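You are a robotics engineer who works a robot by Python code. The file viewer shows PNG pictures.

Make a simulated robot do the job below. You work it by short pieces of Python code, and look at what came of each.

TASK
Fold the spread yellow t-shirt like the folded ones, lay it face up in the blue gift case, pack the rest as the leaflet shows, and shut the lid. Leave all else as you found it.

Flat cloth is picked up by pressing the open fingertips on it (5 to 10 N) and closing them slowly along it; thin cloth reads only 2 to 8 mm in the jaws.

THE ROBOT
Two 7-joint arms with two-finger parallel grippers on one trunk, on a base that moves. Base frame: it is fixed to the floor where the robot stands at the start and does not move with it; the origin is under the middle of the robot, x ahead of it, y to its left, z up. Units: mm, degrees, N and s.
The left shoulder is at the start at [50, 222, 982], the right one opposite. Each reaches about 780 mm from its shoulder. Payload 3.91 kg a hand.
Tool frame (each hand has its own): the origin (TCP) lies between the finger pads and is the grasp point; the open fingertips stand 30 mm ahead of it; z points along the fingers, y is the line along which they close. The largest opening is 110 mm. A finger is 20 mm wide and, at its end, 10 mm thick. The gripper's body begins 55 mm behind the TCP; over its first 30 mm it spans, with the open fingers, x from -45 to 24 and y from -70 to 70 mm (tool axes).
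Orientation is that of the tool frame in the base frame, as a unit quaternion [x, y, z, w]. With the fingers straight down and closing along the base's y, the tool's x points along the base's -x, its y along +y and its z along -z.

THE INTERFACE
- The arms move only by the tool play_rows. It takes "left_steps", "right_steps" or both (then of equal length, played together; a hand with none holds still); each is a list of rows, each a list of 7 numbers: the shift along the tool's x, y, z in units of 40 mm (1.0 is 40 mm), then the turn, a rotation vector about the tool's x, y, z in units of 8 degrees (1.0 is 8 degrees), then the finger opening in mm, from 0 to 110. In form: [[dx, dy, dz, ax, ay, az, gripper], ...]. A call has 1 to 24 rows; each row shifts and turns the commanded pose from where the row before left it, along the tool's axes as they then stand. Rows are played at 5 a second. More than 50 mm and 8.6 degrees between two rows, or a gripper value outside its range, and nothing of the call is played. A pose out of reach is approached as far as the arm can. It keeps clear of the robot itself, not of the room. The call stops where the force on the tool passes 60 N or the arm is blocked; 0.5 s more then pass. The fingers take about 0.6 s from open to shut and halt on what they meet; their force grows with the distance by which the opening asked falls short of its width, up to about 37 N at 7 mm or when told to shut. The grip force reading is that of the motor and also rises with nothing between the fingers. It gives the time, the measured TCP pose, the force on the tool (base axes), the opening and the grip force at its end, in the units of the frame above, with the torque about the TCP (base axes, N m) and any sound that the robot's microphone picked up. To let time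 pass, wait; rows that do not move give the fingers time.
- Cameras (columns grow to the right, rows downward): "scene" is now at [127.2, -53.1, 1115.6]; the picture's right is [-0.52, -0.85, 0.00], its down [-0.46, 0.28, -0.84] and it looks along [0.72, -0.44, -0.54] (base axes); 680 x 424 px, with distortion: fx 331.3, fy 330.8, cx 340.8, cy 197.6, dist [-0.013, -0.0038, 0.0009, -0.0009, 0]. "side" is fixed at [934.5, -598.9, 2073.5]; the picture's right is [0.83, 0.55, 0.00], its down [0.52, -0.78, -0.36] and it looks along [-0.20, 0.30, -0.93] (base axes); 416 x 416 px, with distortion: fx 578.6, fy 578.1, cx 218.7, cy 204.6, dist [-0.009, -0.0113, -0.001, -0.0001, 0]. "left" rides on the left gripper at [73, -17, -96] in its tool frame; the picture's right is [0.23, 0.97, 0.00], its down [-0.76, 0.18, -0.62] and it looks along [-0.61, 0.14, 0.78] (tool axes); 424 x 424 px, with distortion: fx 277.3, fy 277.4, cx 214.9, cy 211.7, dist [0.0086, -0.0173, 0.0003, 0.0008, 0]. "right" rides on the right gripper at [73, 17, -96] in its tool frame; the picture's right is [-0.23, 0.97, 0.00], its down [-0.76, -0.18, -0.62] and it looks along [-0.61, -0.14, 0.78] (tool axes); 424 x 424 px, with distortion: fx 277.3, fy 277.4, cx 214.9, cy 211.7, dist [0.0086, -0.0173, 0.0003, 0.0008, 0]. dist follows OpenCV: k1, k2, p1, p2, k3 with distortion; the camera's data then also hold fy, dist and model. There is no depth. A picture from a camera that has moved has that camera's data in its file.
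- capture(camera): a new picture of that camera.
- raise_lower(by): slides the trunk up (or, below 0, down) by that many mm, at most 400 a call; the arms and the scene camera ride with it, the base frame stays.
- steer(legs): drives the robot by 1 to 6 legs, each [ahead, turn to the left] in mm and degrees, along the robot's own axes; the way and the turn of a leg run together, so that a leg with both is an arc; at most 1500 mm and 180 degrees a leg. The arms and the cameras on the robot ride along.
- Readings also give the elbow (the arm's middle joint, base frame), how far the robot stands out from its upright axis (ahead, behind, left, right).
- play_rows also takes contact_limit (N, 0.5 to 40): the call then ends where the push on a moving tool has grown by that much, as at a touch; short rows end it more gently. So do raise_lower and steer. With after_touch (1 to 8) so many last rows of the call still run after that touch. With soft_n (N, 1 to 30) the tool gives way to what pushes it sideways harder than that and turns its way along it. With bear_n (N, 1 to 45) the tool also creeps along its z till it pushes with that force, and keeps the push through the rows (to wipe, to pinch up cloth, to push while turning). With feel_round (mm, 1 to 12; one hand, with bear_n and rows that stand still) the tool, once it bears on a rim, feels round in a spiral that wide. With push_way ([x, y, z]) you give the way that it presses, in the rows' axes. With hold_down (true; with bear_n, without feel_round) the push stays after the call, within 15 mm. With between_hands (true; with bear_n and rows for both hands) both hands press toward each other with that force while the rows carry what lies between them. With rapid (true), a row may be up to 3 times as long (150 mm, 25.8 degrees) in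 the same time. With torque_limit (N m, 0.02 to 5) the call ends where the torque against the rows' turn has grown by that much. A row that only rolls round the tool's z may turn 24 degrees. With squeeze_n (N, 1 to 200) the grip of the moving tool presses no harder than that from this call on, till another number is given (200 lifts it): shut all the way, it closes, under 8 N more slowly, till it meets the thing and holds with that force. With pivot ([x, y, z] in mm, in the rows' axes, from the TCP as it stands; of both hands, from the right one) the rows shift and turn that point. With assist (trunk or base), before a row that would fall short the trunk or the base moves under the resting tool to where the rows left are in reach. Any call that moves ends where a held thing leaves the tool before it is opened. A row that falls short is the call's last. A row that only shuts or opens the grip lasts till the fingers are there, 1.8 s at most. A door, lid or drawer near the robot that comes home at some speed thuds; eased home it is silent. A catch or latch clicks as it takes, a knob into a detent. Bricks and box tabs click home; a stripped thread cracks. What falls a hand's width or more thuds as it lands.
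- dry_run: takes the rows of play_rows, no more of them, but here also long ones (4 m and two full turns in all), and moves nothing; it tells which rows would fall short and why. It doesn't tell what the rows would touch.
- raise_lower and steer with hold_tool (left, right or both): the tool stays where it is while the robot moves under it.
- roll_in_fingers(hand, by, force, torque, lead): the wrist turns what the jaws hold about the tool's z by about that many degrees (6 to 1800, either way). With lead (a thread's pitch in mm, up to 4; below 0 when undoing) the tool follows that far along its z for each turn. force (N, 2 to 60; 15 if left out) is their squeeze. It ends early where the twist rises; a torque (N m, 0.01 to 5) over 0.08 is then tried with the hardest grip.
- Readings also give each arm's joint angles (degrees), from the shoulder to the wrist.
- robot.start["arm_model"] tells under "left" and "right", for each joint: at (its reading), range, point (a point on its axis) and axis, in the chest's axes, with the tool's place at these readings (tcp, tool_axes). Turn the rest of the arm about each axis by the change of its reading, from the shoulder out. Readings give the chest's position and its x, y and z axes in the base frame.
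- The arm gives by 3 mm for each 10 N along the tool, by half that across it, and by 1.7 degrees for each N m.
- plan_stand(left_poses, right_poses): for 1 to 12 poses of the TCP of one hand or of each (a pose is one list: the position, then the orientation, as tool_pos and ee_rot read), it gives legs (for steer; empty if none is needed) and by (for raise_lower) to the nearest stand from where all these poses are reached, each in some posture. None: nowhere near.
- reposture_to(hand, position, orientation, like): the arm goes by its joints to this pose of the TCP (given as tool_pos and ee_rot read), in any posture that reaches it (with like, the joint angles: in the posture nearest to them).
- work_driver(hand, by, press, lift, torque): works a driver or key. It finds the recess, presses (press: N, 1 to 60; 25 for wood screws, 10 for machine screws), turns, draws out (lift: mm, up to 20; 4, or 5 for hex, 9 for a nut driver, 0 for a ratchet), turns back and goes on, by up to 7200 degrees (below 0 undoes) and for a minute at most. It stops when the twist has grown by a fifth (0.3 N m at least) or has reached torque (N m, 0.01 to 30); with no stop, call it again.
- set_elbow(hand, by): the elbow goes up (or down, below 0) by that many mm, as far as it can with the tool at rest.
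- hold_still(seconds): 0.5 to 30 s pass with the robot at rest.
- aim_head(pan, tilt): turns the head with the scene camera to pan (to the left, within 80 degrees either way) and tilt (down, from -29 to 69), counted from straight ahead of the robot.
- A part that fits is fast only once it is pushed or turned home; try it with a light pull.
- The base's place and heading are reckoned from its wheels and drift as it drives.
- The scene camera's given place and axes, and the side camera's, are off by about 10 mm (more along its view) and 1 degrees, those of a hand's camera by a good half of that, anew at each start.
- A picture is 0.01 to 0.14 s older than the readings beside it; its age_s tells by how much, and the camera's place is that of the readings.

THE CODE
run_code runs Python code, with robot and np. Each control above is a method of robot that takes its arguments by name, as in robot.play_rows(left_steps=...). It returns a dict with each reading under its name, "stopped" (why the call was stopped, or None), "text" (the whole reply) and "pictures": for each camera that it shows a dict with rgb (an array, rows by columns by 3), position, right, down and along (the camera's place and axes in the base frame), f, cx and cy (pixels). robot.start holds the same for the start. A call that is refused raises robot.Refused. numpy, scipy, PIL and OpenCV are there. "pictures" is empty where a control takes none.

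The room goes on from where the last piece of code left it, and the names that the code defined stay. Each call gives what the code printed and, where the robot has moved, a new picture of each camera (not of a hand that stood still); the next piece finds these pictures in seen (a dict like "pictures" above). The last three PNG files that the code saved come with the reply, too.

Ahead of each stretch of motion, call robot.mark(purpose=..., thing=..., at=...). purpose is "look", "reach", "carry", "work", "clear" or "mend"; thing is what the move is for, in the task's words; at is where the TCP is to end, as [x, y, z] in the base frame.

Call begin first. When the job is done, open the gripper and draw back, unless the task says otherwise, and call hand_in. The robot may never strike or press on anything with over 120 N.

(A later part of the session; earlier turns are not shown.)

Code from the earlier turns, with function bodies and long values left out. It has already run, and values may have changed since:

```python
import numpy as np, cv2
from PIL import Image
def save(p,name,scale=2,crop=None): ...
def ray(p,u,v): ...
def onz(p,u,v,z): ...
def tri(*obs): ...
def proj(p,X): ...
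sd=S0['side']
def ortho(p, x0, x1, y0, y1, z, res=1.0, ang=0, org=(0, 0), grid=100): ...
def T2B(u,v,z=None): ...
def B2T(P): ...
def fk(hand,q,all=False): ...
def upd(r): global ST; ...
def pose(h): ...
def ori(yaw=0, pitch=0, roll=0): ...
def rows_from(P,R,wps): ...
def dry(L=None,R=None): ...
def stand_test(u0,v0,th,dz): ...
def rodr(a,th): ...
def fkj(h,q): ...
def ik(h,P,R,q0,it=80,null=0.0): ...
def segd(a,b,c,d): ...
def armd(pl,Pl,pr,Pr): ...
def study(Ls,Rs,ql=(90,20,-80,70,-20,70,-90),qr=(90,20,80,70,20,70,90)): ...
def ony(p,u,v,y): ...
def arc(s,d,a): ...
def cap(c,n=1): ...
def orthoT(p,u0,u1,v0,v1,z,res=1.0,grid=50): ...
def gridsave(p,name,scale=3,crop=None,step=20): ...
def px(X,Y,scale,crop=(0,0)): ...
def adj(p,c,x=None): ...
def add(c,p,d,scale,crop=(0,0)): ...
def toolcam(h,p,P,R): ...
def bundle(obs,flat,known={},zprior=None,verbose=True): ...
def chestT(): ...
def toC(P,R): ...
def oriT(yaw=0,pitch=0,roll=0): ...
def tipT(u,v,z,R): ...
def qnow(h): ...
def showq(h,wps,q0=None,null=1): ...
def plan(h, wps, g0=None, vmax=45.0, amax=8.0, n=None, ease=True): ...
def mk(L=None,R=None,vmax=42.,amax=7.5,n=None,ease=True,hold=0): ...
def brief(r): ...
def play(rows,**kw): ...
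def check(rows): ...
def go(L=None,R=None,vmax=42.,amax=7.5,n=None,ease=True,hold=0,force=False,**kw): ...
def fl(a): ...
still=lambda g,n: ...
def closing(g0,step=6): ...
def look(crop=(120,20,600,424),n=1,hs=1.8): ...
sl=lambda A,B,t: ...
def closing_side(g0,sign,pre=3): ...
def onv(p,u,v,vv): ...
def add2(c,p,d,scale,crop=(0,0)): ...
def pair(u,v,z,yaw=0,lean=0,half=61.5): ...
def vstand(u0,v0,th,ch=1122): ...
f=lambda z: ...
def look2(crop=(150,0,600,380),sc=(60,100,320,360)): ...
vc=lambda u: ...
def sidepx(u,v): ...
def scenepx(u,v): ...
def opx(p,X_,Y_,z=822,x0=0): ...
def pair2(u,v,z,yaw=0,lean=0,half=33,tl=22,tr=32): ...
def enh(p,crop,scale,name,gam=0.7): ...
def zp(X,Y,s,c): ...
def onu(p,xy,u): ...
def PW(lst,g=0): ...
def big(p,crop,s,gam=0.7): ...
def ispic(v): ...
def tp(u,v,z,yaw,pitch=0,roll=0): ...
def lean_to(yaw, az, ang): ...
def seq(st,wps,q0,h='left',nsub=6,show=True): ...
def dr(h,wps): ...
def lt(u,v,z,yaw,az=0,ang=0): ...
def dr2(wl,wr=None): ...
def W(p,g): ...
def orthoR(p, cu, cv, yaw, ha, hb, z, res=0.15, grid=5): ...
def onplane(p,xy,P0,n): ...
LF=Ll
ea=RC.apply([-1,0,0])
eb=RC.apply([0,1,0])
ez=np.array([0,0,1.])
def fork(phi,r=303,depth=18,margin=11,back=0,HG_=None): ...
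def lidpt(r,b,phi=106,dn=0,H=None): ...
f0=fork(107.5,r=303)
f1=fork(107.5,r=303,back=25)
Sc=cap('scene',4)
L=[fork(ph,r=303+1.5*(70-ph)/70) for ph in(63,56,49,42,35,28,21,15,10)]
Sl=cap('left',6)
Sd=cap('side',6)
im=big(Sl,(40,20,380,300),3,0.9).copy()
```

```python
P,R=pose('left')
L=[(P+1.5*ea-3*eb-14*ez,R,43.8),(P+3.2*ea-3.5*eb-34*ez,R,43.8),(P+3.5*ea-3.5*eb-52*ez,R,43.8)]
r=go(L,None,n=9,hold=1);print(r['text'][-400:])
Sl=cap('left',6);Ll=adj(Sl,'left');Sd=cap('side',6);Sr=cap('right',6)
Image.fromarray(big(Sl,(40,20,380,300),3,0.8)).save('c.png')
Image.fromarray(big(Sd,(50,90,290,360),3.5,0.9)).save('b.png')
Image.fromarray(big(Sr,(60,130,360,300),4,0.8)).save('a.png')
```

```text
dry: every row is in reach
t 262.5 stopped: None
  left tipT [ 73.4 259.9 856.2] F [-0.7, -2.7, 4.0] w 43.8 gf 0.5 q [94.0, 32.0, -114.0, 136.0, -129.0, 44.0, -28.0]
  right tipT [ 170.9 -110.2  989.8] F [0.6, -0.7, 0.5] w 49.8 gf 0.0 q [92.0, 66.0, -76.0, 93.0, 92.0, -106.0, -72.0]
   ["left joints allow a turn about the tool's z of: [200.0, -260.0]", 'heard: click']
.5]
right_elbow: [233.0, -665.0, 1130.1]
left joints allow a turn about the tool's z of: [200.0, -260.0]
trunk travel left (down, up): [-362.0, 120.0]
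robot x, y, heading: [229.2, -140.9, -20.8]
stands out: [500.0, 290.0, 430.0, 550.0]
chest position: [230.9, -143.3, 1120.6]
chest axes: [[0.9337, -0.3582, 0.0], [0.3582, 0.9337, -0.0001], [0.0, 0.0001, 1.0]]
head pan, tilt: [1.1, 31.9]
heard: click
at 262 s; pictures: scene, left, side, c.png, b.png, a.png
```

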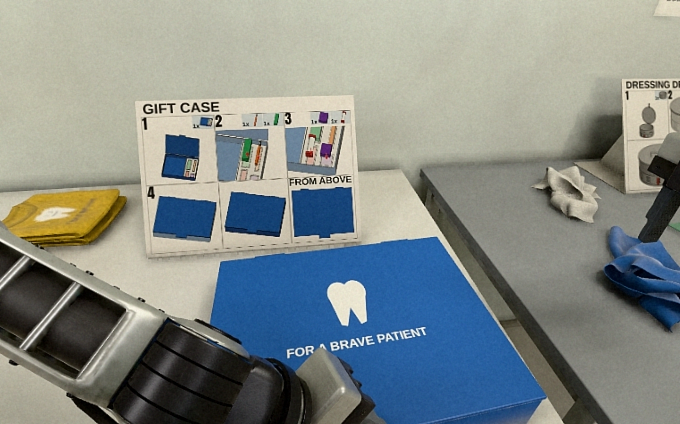

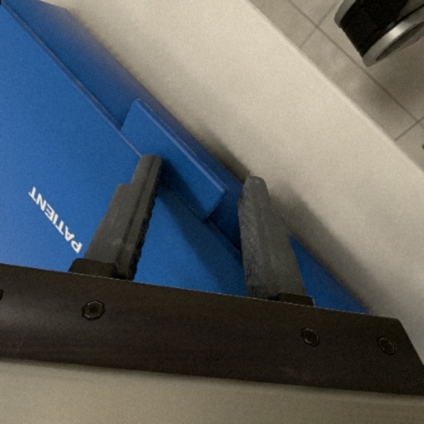

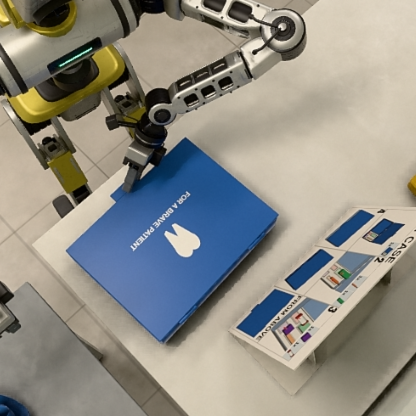

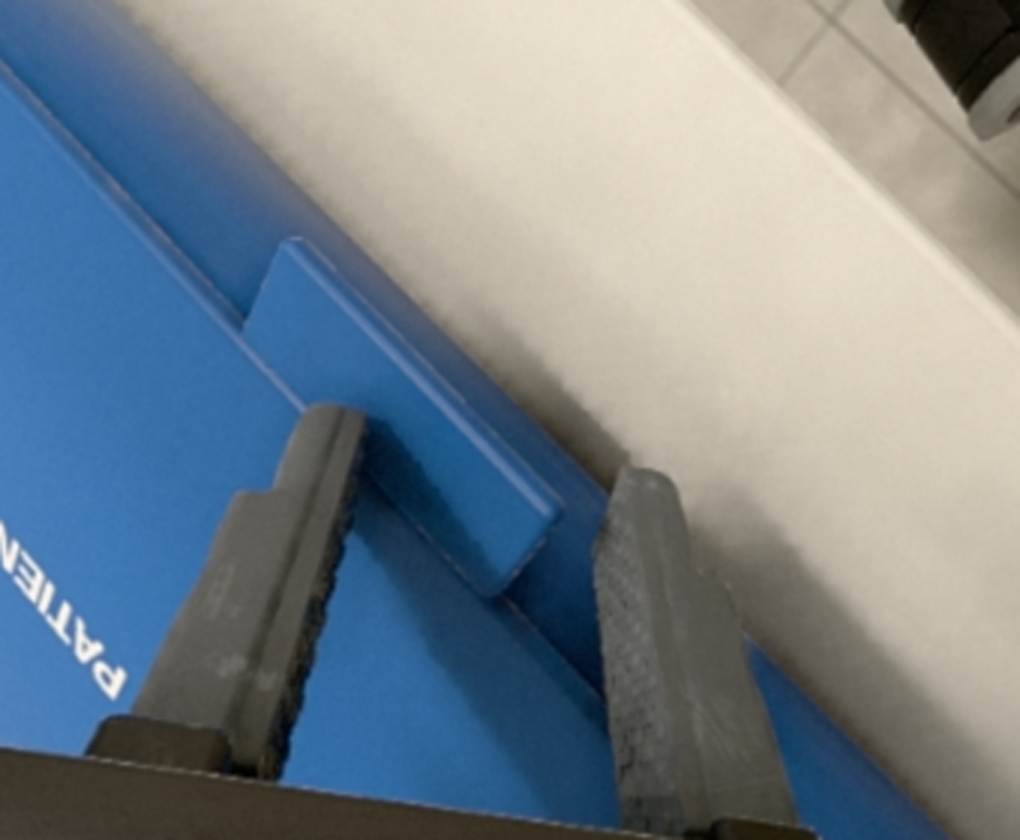

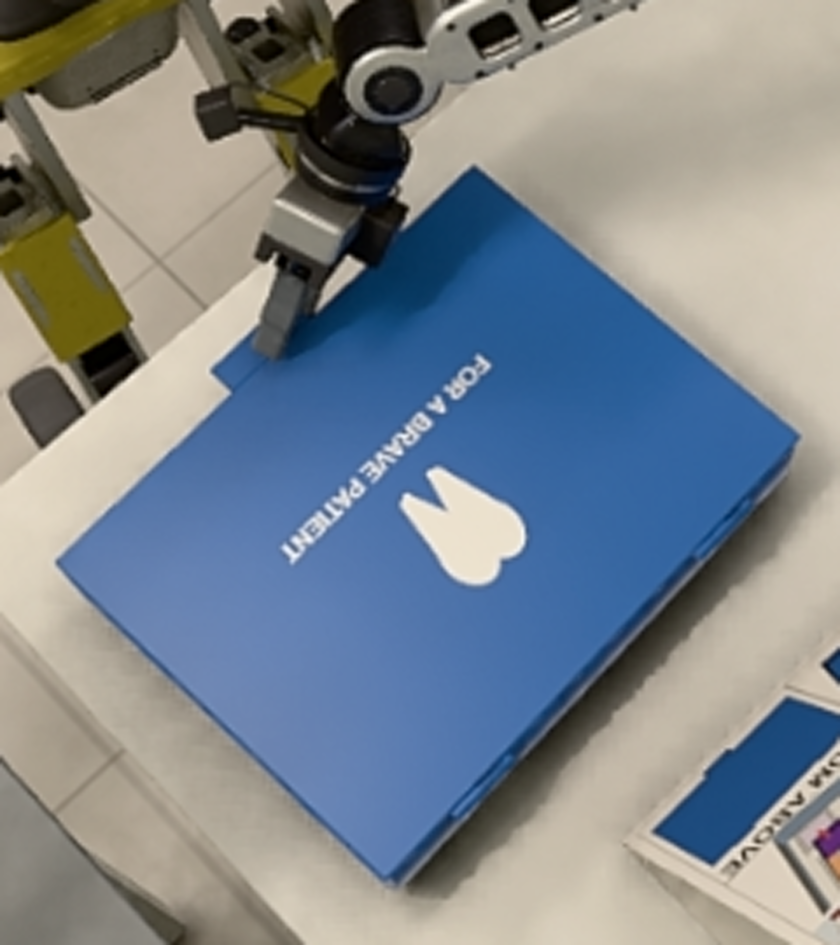

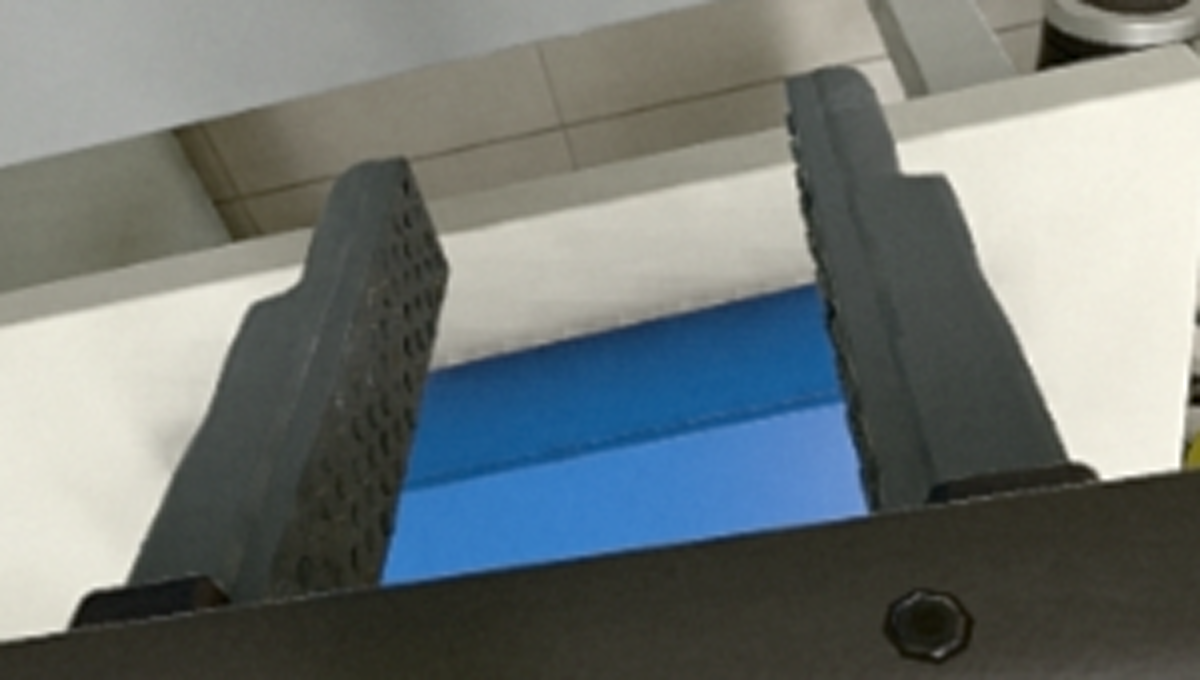

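```python
P,R=pose('left');zt=R.apply([0,0,1]);Re=oriT(15)
L=[(P-14*zt,R,45),(P-36*zt+2*ea,R,50),(T2B(125,400,985),sl(R,Re,0.65),70),(T2B(150,560,1030),Re,90)]
robot.mark(purpose='clear',thing='lid',at=list(map(float,L[-1][0])))
r=go(L,None,vmax=30,hold=1)
if r: print(r['text'][-120:])
Sc=cap('scene',8);Sd=cap('side',8);Sl=cap('left',4)
Image.fromarray(big(Sc,(0,60,680,424),2,0.9)).save('a.png')
Image.fromarray(np.hstack([big(sd,(0,0,416,416),1.8,1),big(Sd,(0,0,416,416),1.8,1)])).save('b.png')
```

```text
dry: every row is in reach
t 266.0 stopped: None
  left tipT [ 148.8  559.7 1001. ] F [0.8, -1.4, 1.4] w 90.9 gf 0.0 q [131.0, 72.0, -113.0, 127.0, -70.0, 96.0, -102.0]
  right tipT [ 170.9 -110.2  989.8] F [0.6, 1.9, 0.1] w 49.8 gf 0.1 q [92.0, 66.0, -76.0, 93.0, 92.0, -106.0, -72.0]
   ["left joints allow a turn about the tool's z of: [70.0, -280.0]"]
-143.4, 1119.8]
chest axes: [[0.9337, -0.3582, 0.0], [0.3582, 0.9337, 0.0], [0.0, 0.0, 1.0]]
head pan, tilt: [1.1, 31.9]
at 266 s; pictures: scene, left, side, a.png, b.png
```

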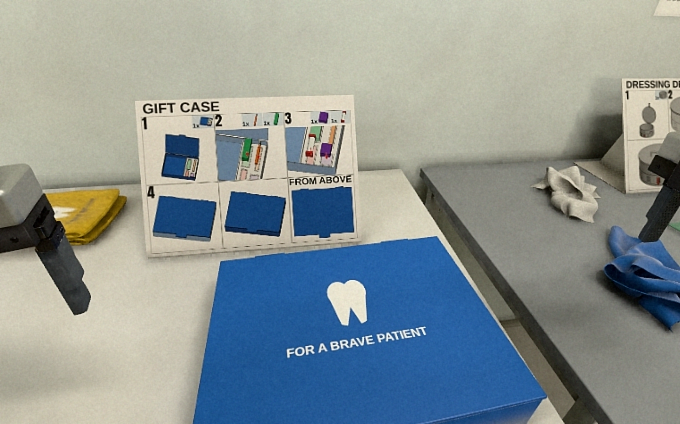

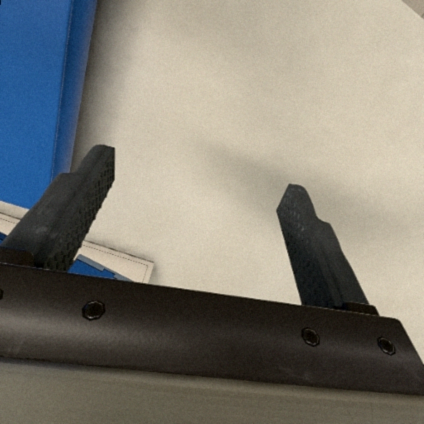

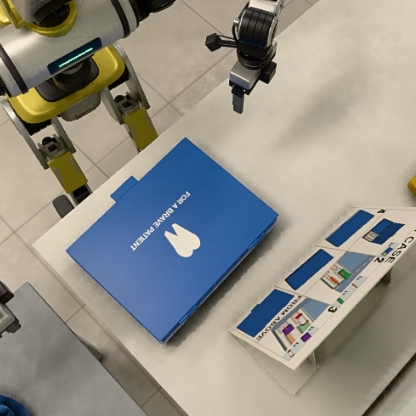

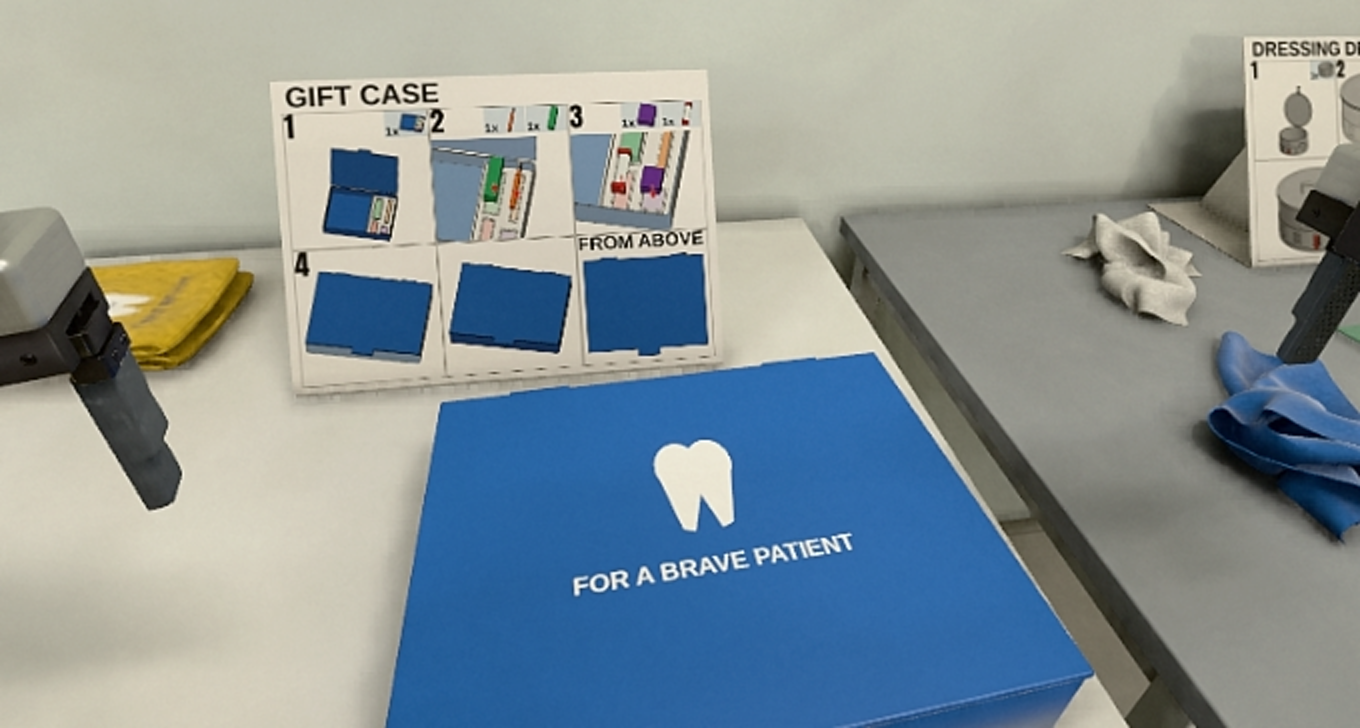

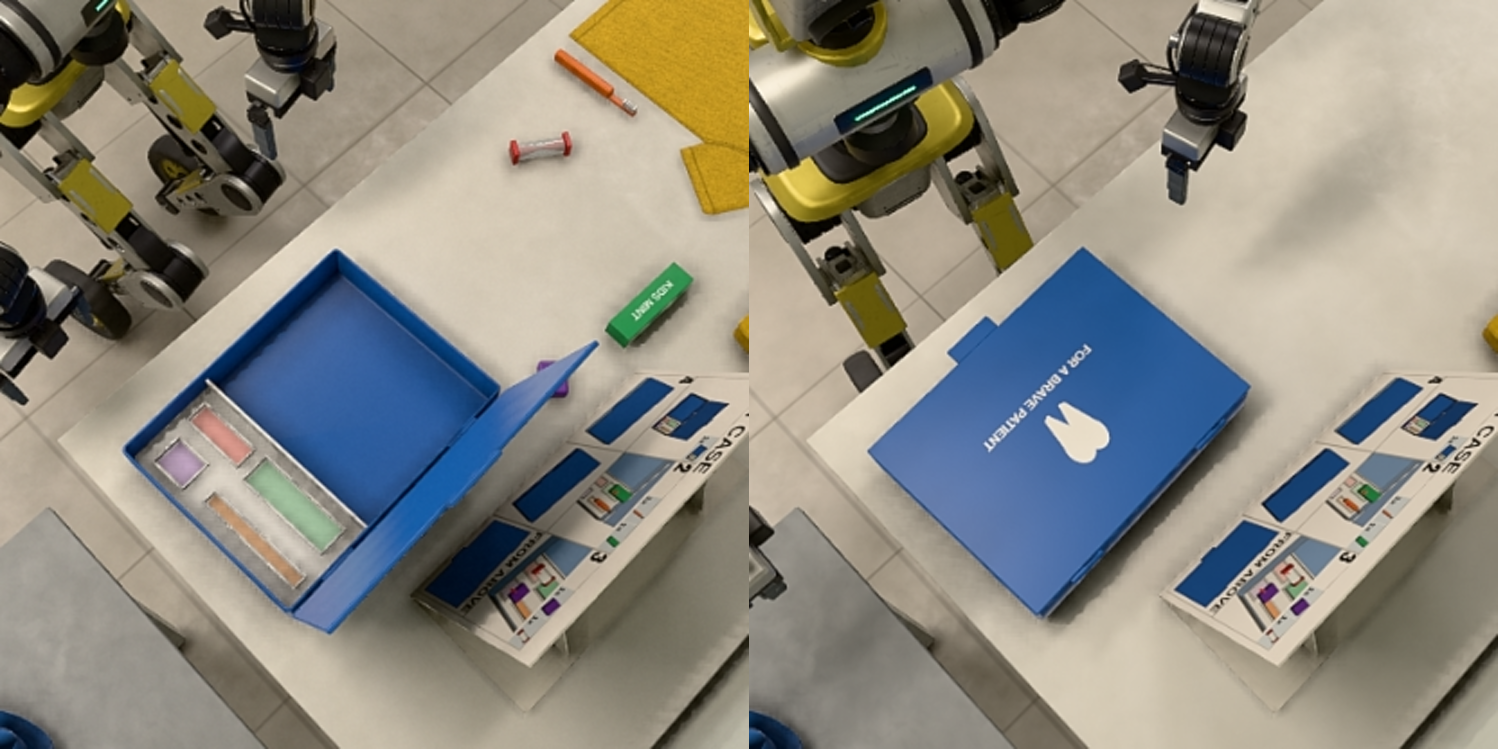

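Request:
hand_in()

```text
Handed in.
```

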